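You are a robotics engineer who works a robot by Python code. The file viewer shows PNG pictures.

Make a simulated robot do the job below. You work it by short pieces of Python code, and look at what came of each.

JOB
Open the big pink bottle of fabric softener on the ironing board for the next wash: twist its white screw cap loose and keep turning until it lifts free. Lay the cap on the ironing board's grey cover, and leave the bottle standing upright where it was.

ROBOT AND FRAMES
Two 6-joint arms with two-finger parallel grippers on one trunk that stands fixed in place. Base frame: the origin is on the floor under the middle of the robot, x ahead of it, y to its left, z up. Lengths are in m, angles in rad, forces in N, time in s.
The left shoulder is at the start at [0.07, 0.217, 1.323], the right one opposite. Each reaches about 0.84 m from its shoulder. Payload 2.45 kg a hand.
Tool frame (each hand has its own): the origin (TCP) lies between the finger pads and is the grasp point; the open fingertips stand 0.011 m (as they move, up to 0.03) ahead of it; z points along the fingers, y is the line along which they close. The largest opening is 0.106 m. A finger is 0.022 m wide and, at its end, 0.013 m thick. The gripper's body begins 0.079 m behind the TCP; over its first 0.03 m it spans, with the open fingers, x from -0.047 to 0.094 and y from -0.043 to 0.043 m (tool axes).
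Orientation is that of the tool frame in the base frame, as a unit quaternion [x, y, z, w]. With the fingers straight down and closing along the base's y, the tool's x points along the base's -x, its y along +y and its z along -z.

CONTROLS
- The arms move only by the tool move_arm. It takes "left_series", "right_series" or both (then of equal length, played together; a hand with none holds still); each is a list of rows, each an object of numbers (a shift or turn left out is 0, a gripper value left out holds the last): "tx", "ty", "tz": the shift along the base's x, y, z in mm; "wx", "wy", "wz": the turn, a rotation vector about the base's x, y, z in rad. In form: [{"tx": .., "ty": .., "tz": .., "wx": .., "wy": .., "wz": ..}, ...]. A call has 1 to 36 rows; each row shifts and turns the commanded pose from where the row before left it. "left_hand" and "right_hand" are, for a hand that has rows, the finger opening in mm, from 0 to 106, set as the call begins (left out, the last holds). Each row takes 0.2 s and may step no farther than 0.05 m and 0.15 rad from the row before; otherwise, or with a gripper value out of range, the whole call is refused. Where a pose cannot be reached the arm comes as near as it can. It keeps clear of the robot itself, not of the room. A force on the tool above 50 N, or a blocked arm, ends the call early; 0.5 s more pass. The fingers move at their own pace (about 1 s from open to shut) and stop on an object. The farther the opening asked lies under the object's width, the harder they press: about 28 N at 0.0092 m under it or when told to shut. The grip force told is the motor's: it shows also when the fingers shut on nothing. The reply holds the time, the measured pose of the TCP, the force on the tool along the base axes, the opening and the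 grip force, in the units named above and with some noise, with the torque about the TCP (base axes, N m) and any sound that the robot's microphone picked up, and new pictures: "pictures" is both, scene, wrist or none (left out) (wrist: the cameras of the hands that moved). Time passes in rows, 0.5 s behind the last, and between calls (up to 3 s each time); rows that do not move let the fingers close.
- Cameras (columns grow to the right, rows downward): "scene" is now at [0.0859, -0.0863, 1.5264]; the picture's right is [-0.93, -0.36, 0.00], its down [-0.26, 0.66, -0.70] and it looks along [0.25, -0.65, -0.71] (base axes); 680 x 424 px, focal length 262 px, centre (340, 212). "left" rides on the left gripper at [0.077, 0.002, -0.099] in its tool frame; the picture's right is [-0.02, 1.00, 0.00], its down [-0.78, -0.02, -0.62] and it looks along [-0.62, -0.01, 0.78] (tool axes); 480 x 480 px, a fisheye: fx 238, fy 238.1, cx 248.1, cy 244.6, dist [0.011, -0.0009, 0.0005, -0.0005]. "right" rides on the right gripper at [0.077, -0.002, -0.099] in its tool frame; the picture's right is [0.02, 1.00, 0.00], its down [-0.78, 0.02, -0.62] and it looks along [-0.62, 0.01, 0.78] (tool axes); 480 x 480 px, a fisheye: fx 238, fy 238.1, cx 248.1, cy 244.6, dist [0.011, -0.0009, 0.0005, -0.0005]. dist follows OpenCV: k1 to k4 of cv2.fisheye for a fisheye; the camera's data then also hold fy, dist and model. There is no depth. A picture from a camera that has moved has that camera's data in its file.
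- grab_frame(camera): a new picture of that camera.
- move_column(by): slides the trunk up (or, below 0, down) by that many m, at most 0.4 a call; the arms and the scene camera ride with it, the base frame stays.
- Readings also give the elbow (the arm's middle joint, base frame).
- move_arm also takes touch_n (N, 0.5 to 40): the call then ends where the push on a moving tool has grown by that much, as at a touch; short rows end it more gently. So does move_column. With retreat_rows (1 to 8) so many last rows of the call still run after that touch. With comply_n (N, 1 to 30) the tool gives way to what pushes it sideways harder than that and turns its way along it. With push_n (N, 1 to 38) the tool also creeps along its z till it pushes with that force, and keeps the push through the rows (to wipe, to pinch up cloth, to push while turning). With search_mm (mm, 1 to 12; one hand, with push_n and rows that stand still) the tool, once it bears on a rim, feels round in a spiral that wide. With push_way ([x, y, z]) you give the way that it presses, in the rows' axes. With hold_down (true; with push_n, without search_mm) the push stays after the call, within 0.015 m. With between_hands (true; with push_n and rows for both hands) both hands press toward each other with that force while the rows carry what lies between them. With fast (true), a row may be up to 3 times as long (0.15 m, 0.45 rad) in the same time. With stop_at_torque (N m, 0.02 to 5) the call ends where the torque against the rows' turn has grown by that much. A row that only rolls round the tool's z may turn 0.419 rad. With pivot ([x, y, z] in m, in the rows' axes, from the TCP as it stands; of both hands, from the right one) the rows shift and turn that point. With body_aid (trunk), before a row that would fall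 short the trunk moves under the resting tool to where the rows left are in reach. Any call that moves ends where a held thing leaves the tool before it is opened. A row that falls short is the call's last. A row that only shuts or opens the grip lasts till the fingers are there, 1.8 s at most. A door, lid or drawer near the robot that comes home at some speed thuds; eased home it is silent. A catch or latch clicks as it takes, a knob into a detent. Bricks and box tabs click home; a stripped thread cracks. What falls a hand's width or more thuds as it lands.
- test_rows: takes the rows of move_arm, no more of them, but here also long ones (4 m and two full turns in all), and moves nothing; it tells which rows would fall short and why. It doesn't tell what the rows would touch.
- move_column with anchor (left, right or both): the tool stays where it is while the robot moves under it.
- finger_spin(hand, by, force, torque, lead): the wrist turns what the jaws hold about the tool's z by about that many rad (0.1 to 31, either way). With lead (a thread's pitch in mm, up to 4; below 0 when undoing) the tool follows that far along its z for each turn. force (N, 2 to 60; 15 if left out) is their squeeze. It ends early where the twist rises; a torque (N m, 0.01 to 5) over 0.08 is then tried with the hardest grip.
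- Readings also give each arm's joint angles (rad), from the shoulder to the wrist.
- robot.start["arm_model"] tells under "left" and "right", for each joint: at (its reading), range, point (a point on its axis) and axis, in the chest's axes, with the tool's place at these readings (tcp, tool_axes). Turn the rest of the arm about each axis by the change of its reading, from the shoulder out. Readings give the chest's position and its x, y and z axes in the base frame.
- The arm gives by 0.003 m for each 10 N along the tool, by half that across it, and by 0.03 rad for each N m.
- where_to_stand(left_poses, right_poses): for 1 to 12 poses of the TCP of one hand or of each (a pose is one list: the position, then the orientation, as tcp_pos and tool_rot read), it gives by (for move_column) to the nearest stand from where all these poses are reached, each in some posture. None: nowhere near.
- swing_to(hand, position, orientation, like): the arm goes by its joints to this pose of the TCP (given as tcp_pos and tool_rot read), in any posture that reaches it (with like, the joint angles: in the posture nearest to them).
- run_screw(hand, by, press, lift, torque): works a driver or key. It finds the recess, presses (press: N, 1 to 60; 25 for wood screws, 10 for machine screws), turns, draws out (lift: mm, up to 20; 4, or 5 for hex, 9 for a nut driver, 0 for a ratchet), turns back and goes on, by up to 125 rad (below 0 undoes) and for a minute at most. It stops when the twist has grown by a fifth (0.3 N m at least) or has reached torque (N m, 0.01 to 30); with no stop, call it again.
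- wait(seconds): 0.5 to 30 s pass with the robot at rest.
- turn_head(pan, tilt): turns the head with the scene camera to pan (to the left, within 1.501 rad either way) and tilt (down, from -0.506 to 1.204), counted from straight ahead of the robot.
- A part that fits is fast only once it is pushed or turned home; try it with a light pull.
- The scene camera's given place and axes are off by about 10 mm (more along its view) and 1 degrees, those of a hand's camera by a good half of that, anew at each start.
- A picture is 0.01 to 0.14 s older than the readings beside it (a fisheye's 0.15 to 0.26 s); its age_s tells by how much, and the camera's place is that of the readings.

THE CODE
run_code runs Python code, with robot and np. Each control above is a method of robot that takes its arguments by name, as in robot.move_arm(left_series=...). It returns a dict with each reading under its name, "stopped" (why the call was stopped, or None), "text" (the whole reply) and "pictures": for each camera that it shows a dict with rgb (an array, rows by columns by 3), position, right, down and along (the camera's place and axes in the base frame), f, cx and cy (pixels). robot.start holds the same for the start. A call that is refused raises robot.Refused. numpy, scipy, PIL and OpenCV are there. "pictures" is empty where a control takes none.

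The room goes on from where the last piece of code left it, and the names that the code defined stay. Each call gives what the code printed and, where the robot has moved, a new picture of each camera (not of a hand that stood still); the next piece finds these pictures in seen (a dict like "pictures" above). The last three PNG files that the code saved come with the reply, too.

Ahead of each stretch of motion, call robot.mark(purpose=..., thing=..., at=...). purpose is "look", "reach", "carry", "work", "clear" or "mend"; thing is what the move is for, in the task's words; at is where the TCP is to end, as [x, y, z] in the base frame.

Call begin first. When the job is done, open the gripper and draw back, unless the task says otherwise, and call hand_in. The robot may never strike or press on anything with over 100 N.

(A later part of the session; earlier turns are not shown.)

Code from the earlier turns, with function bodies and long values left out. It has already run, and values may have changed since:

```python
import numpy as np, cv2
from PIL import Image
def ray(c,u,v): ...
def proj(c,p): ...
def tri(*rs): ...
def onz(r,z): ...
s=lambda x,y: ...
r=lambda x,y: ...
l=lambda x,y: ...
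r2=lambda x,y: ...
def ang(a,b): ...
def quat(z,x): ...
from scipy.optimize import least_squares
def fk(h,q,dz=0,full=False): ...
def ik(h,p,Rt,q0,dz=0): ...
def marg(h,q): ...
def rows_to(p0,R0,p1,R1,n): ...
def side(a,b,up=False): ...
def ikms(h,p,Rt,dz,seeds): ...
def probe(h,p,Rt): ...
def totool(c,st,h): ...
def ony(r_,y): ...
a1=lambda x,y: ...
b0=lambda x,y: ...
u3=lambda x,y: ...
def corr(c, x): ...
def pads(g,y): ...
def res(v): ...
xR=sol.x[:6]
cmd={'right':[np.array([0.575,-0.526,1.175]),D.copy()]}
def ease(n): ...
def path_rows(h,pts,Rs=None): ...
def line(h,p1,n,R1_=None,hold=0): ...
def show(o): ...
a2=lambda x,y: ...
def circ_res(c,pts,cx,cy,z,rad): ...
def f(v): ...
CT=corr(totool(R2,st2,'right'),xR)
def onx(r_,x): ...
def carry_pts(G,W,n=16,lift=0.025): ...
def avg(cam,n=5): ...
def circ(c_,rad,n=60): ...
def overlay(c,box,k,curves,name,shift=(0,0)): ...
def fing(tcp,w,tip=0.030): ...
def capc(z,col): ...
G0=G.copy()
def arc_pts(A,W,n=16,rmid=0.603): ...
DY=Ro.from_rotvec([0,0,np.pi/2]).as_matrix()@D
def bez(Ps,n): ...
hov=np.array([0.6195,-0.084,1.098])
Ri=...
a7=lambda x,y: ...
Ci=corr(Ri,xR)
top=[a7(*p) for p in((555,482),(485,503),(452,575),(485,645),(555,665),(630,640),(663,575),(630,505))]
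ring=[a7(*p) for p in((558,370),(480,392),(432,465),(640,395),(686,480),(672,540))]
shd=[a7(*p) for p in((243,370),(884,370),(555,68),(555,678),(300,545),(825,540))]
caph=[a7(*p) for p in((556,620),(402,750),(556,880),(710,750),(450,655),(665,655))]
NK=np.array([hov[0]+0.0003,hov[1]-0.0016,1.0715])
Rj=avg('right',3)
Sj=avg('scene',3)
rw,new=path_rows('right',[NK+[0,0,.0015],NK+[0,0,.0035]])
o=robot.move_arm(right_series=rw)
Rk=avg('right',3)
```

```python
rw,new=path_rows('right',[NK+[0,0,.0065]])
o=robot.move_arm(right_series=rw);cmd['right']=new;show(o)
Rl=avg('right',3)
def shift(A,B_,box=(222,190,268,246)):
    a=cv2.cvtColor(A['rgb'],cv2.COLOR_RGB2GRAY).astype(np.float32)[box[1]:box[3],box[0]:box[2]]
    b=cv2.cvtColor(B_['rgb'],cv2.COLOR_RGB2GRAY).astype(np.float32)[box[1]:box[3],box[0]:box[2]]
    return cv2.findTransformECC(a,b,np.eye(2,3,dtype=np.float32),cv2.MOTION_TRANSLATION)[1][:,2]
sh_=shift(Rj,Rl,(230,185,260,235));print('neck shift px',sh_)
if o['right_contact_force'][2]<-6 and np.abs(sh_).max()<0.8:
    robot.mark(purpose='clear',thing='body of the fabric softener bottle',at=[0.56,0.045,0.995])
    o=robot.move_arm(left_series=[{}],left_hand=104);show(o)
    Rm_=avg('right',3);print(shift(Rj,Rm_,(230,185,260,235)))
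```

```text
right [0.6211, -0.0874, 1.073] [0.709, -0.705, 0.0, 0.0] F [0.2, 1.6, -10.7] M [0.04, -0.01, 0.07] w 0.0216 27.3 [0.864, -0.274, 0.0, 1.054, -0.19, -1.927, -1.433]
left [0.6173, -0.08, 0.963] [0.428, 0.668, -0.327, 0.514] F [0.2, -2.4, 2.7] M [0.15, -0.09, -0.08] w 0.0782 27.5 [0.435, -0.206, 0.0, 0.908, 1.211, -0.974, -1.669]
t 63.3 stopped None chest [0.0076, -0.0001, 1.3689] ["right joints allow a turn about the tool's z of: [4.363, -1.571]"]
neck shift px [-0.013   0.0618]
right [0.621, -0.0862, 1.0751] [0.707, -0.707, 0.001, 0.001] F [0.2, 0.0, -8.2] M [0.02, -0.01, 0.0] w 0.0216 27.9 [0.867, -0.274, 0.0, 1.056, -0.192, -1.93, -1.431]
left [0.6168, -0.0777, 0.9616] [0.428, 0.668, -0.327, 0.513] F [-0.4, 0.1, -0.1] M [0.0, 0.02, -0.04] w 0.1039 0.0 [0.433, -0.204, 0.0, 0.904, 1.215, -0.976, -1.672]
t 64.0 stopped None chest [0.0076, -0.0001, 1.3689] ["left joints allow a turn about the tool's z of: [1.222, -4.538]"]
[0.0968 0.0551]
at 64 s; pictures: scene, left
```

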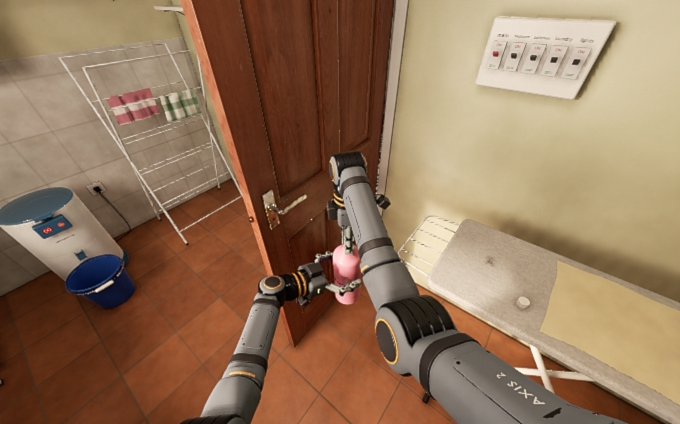

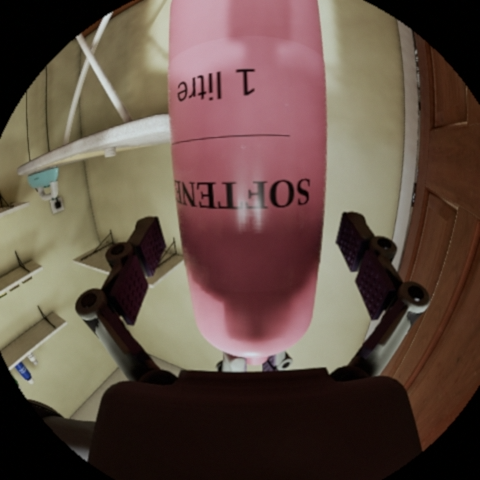

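```python
tgt=np.array([0.5648,-0.5225,1.143])
A=cmd['right'][0].copy()
sh=np.array([0.072,-0.217]);a0=np.arctan2(*(A[:2]-sh)[::-1]);a1_=np.arctan2(*(tgt[:2]-sh)[::-1])
r0=np.linalg.norm(A[:2]-sh);r1=np.linalg.norm(tgt[:2]-sh)
sm=lambda u:(lambda x:x*x*(3-2*x))(np.clip(u,0,1))
pts=[A,A]
for t in ease(24)[1:]:
    a=a0+(a1_-a0)*t;u=sm(t/.42);v=sm((t-.8)/.2)
    rr=r0+(0.602-r0)*u;rr+=(r1-rr)*v
    z=A[2]+(1.152-A[2])*u;z+=(tgt[2]-z)*sm((t-.9)/.1)
    pts.append(np.array([sh[0]+rr*np.cos(a),sh[1]+rr*np.sin(a),z]))
rwR,newR=path_rows('right',pts)
back=np.array([0.545,0.075,1.0])
rwL,newL=line('left',back,9,hold=len(rwR)-9)
print(np.array(pts)[::2])
tx=robot.test_rows(right_series=rwR,left_series=rwL)['text'];print(tx)
if 'every row' in tx:
    robot.mark(purpose='carry',thing='open fabric softener bottle, back to its place on the ironing board',at=[0.565,-0.523,1.129])
    o=robot.move_arm(right_series=rwR,left_series=rwL);cmd['right']=newR;cmd['left']=newL;show(o)
```

```text
[[ 0.6198 -0.0856  1.078 ]
 [ 0.6203 -0.0878  1.078 ]
 [ 0.6251 -0.104   1.0802]
 [ 0.636  -0.1336  1.091 ]
 [ 0.6525 -0.1746  1.1138]
 [ 0.668  -0.2257  1.1407]
 [ 0.6703 -0.2834  1.152 ]
 [ 0.6609 -0.3419  1.152 ]
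 [ 0.6462 -0.3977  1.152 ]
 [ 0.6282 -0.4472  1.152 ]
 [ 0.6016 -0.4836  1.152 ]
 [ 0.5772 -0.5069  1.1466]
 [ 0.5661 -0.5205  1.1431]]
every row is in reach
right [0.565, -0.5241, 1.1434] [0.708, -0.706, 0.001, 0.002] F [0.6, -0.2, -7.2] M [0.0, 0.0, 0.0] w 0.0213 27.8 [0.955, 0.646, 0.0, 0.963, 0.386, -1.984, -1.962]
left [0.5441, 0.0753, 1.0003] [0.428, 0.668, -0.326, 0.514] F [-1.2, -0.2, -0.5] M [-0.01, -0.04, -0.01] w 0.1039 0.0 [0.099, 0.143, 0.0, 1.491, 1.422, -1.168, -1.442]
t 70.4 stopped None chest [0.0046, -0.0022, 1.3702] ["left joints allow a turn about the tool's z of: [1.571, -4.363]", "right joints allow a turn about the tool's z of: [4.887, -1.047]"]
at 70 s; pictures: scene, right, left
```

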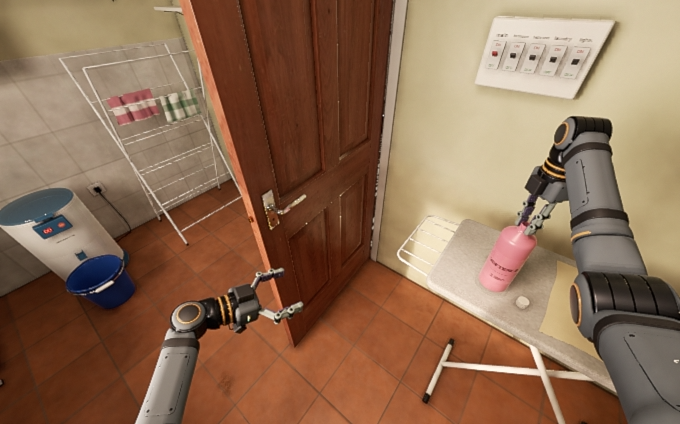

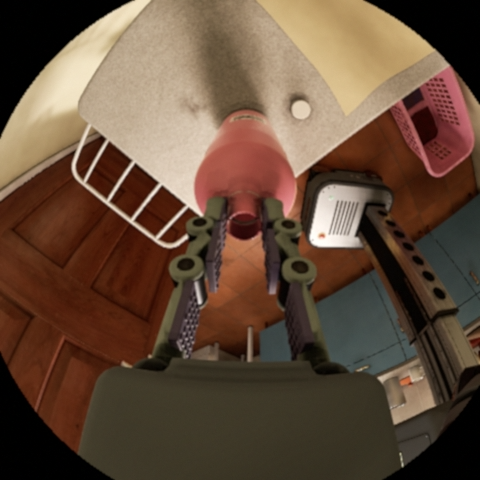

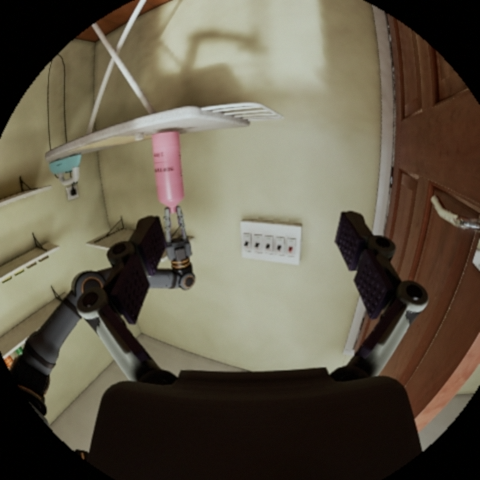

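```python
o=robot.move_arm(right_series=[dict(tz=-4.,ty=0.4),dict(tz=-4.,ty=0.4)]+[dict(tz=-2.)]*8,touch_n=6);show(o)
```

```text
right [0.5661, -0.5226, 1.1307] [0.708, -0.706, 0.001, 0.001] F [0.6, -0.5, -4.9] M [0.04, -0.1, -0.01] w 0.0213 28.5 [0.932, 0.642, 0.0, 0.96, 0.394, -1.96, -1.958]
left [0.5441, 0.0752, 1.0001] [0.428, 0.669, -0.326, 0.513] F [0.1, 0.4, -0.4] M [0.0, -0.01, 0.0] w 0.1039 0.1 [0.099, 0.143, 0.0, 1.491, 1.422, -1.168, -1.442]
t 72.5 stopped stopped in row 8 (right hand): the force on the tool changed by as much as was asked; the commanded pose now lies on the row's line, as far along as the tool got chest [0.0047, -0.0023, 1.3701] ["right joints allow a turn about the tool's z of: [4.887, -1.047]", "stopped in row 8 (right hand): the force on the tool changed by as much as was asked; the commanded pose now lies on the row's line, as far along as the tool got"]
at 72 s; pictures: scene, right
```

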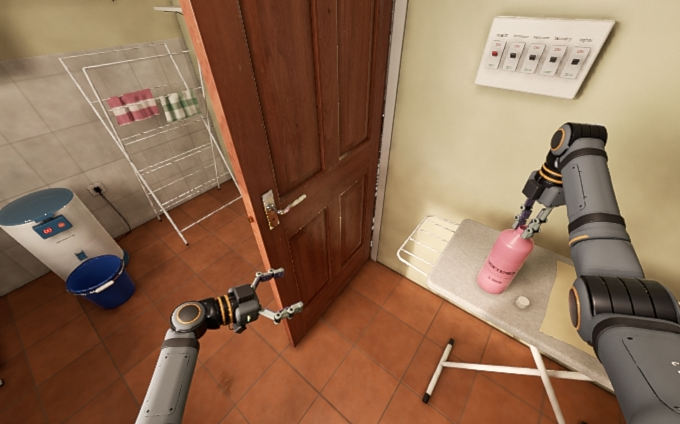

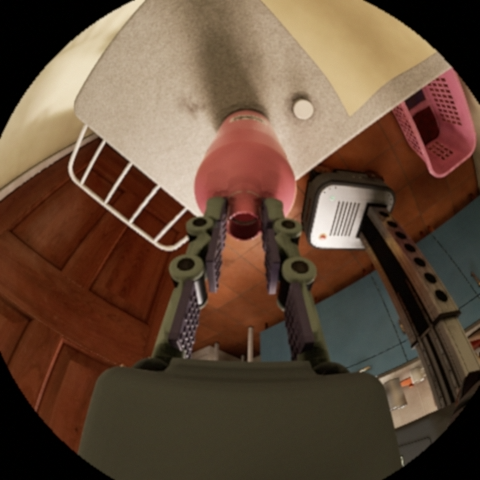

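```python
o=robot.move_arm(right_series=[dict(tz=-1.6)]);show(o)
cmd['right']=[np.array([0.5648,-0.5217,o['right_tcp_pos'][2]]),DY.copy()]
A=cmd['right'][0].copy()
pts=[A+[0.001,0,.005],A+[0.006,0,.016],A+[0.016,0.006,.026]]
for a,zz in zip(np.radians([-28.5,-25.5,-22,-18,-14.5,-11.5,-9.5,-8.7]),[1.16]*8):
    pts.append(np.array([sh[0]+0.601*np.cos(a),sh[1]+0.601*np.sin(a),zz]))
rw,new=path_rows('right',pts);tx=robot.test_rows(right_series=rw)['text'];print(tx,np.array(pts))
if abs(o['right_contact_force'][2])<3.5 and 'every row' in tx:
    robot.mark(purpose='clear',thing='open fabric softener bottle',at=[float(v) for v in pts[-1]])
    o=robot.move_arm(right_series=[{}],right_hand=70);show(o)
    o=robot.move_arm(right_series=rw);cmd['right']=new;show(o)
    Sz=avg('scene',4);Lz=avg('left',3)
    Image.fromarray(Sz['rgb']).crop((420,190,620,360)).resize((1200,1020),Image.BICUBIC).save('a.png')
    Image.fromarray(Lz['rgb']).crop((90,90,290,250)).resize((1200,960),Image.BICUBIC).save('b.png')
```

```text
right [0.566, -0.5224, 1.1307] [0.708, -0.706, 0.001, 0.001] F [0.7, -0.4, -2.8] M [-0.06, -0.01, 0.01] w 0.0213 27.5 [0.934, 0.642, 0.0, 0.956, 0.393, -1.958, -1.958]
left [0.5435, 0.0754, 1.0004] [0.428, 0.668, -0.326, 0.514] F [0.6, -0.4, -0.5] M [-0.02, -0.03, -0.02] w 0.1039 0.0 [0.098, 0.143, 0.0, 1.491, 1.422, -1.166, -1.442]
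t 72.8 stopped None chest [0.0041, -0.002, 1.3702] ["right joints allow a turn about the tool's z of: [4.887, -1.047]"]
every row is in reach [[ 0.5658 -0.5217  1.1357]
 [ 0.5708 -0.5217  1.1467]
 [ 0.5808 -0.5157  1.1567]
 [ 0.6002 -0.5038  1.16  ]
 [ 0.6145 -0.4757  1.16  ]
 [ 0.6292 -0.4421  1.16  ]
 [ 0.6436 -0.4027  1.16  ]
 [ 0.6539 -0.3675  1.16  ]
 [ 0.6609 -0.3368  1.16  ]
 [ 0.6648 -0.3162  1.16  ]
 [ 0.6661 -0.3079  1.16  ]]
right [0.5664, -0.5228, 1.1309] [0.708, -0.706, 0.0, 0.001] F [0.5, -0.4, 1.0] M [0.02, 0.03, -0.01] w 0.0704 0.1 [0.944, 0.641, 0.0, 0.941, 0.387, -1.955, -1.965]
left [0.5436, 0.0754, 1.0001] [0.428, 0.668, -0.326, 0.514] F [-0.1, 0.1, 1.2] M [-0.04, 0.0, -0.02] w 0.1039 0.0 [0.099, 0.143, 0.0, 1.489, 1.421, -1.168, -1.442]
t 74.6 stopped None chest [0.0047, -0.0018, 1.3701] ["right joints allow a turn about the tool's z of: [4.887, -1.047]"]
right [0.6667, -0.308, 1.1571] [0.708, -0.706, 0.0, 0.001] F [-0.9, 0.4, -0.3] M [-0.03, -0.01, 0.02] w 0.0704 0.1 [1.194, 0.164, 0.0, 0.735, 0.065, -1.93, -1.705]
left [0.543, 0.078, 1.0007] [0.428, 0.668, -0.326, 0.514] F [-0.1, 0.1, -0.3] M [0.01, 0.0, -0.02] w 0.1039 0.1 [0.098, 0.143, 0.0, 1.492, 1.421, -1.168, -1.442]
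t 77.9 stopped None chest [0.0053, -0.0009, 1.3705] ["right joints allow a turn about the tool's z of: [4.712, -1.222]"]
at 78 s; pictures: scene, right, a.png, b.png
```

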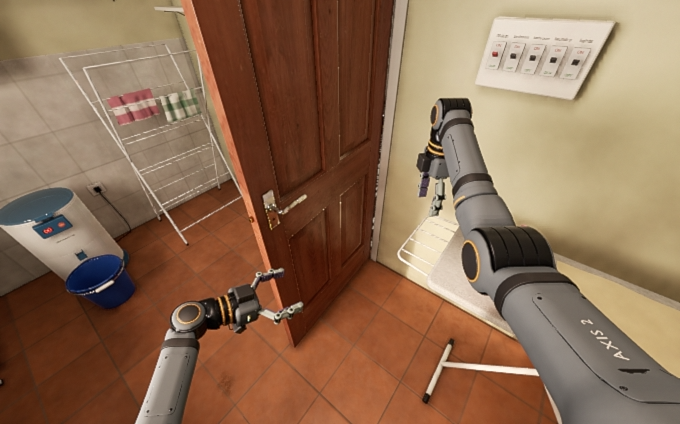

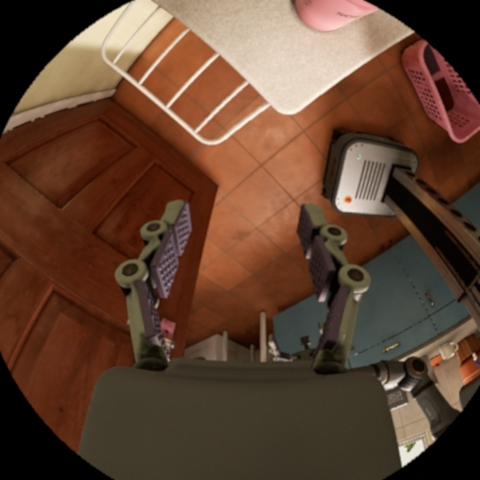

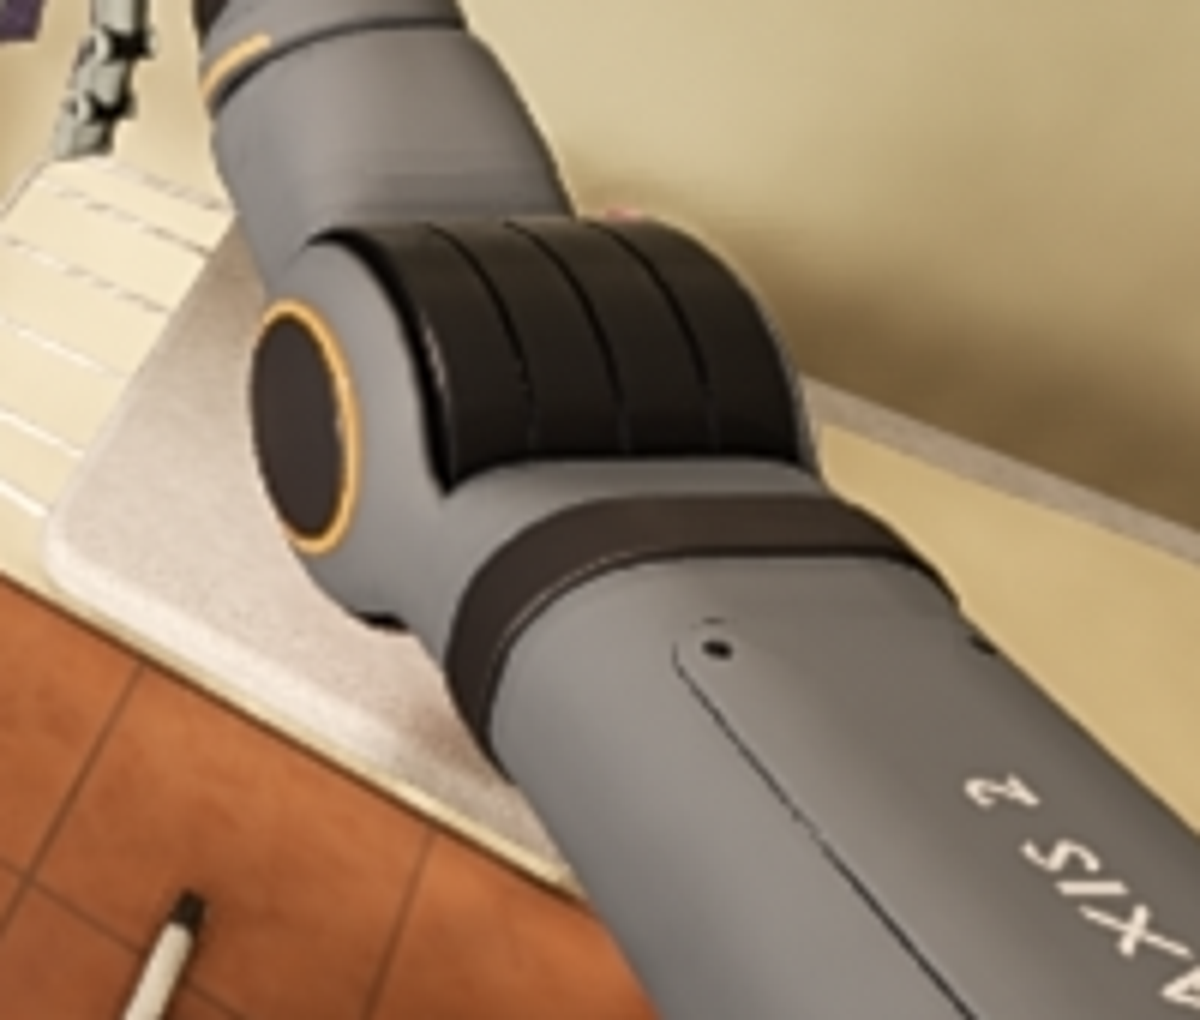

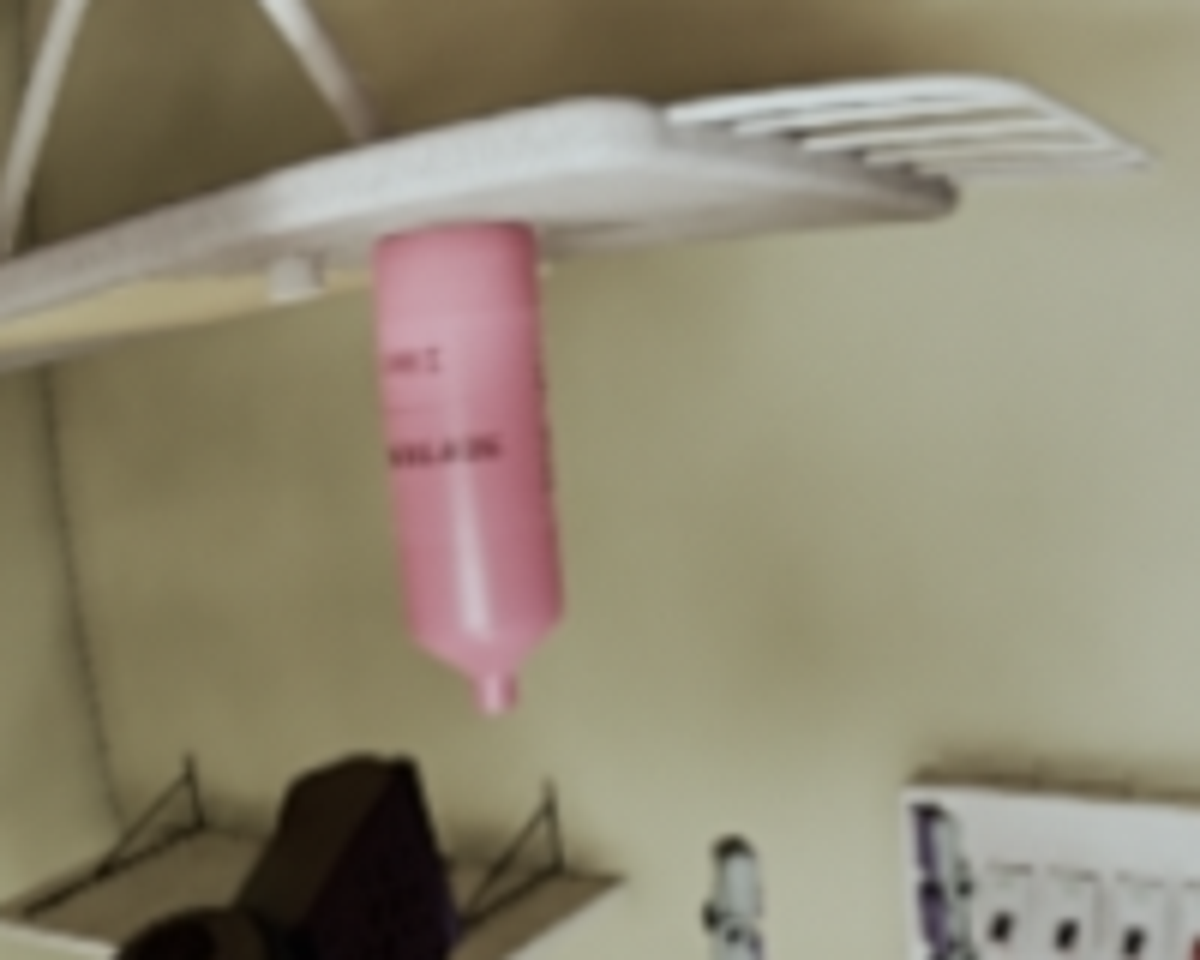

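```python
Rz=corr(avg('right',3),xR);b0_=[0.5657,-0.523]
overlay(Rz,(250,0,420,90),7,[(circ([*b0_,0.879],.039),'cyan')],'a.png')
overlay(Lz,(110,100,230,230),8,[(circ([*b0_,z],.039),'cyan') for z in(.879,1.07)]+[(circ([*b0_,1.116],.011),'cyan'),(circ([.490,-.574,.88],.014),'lime')],'b.png')
```

```text
at 78 s; pictures: a.png, b.png
```

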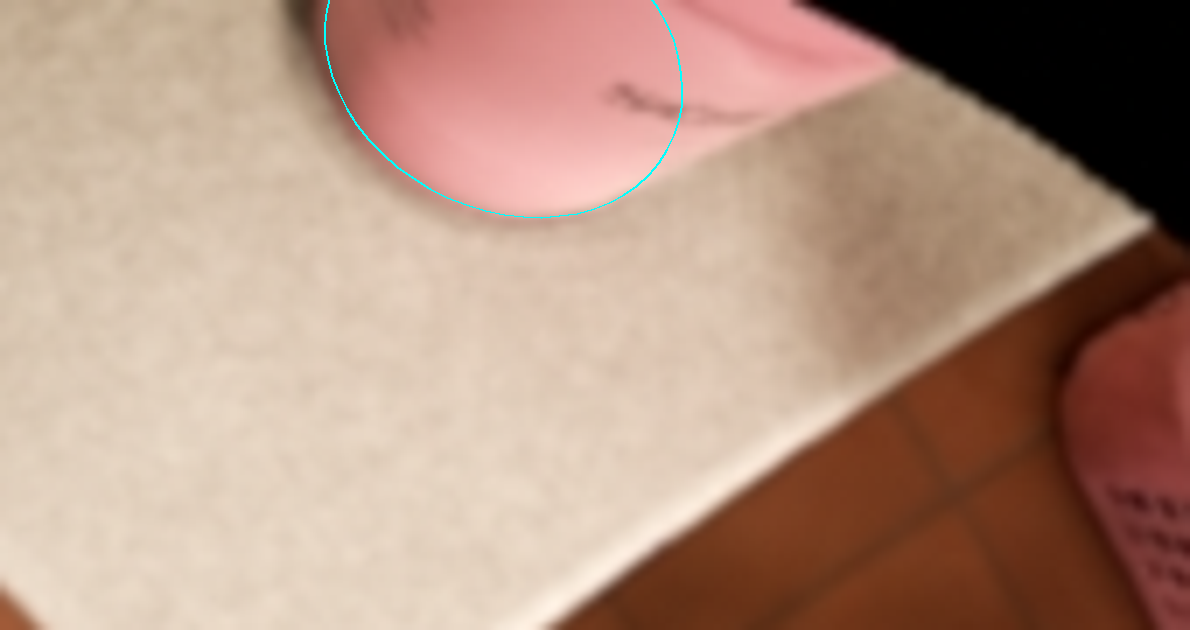

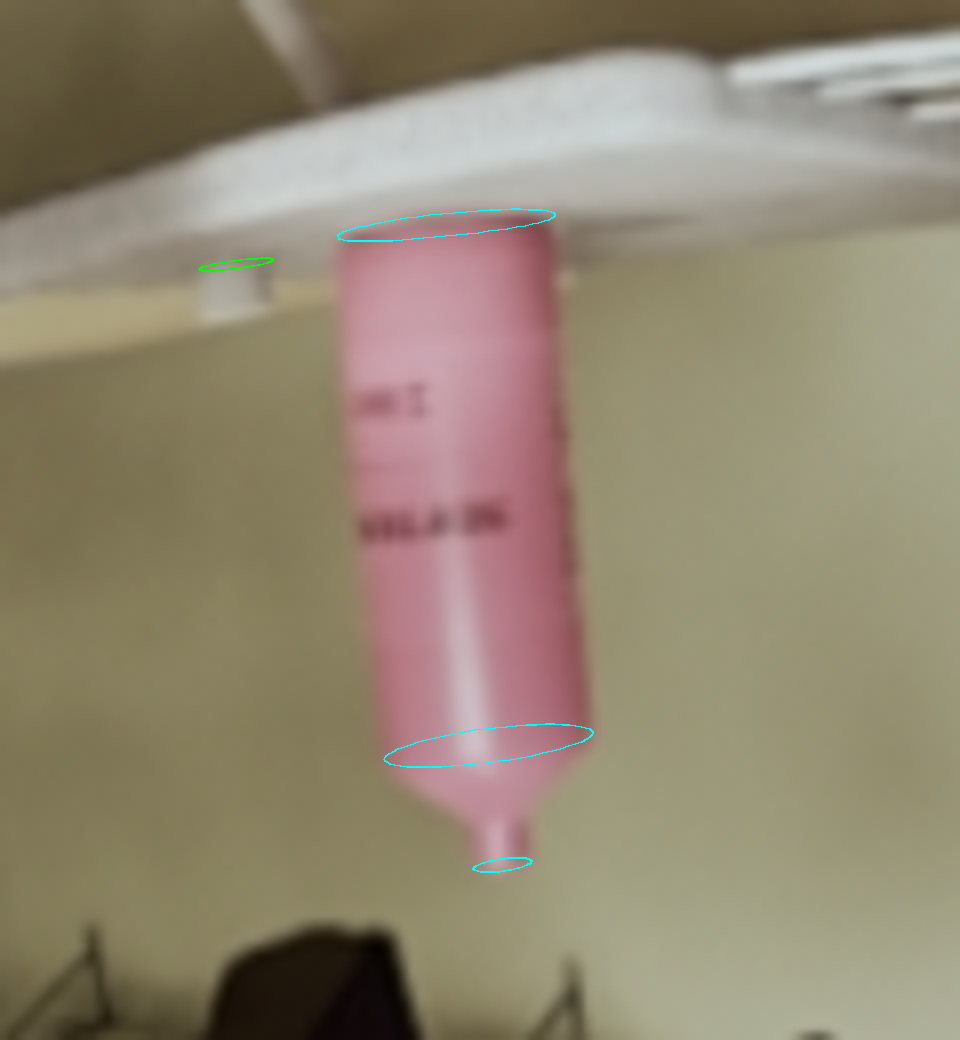

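Request:
hand_in()

```text
Handed in.
```

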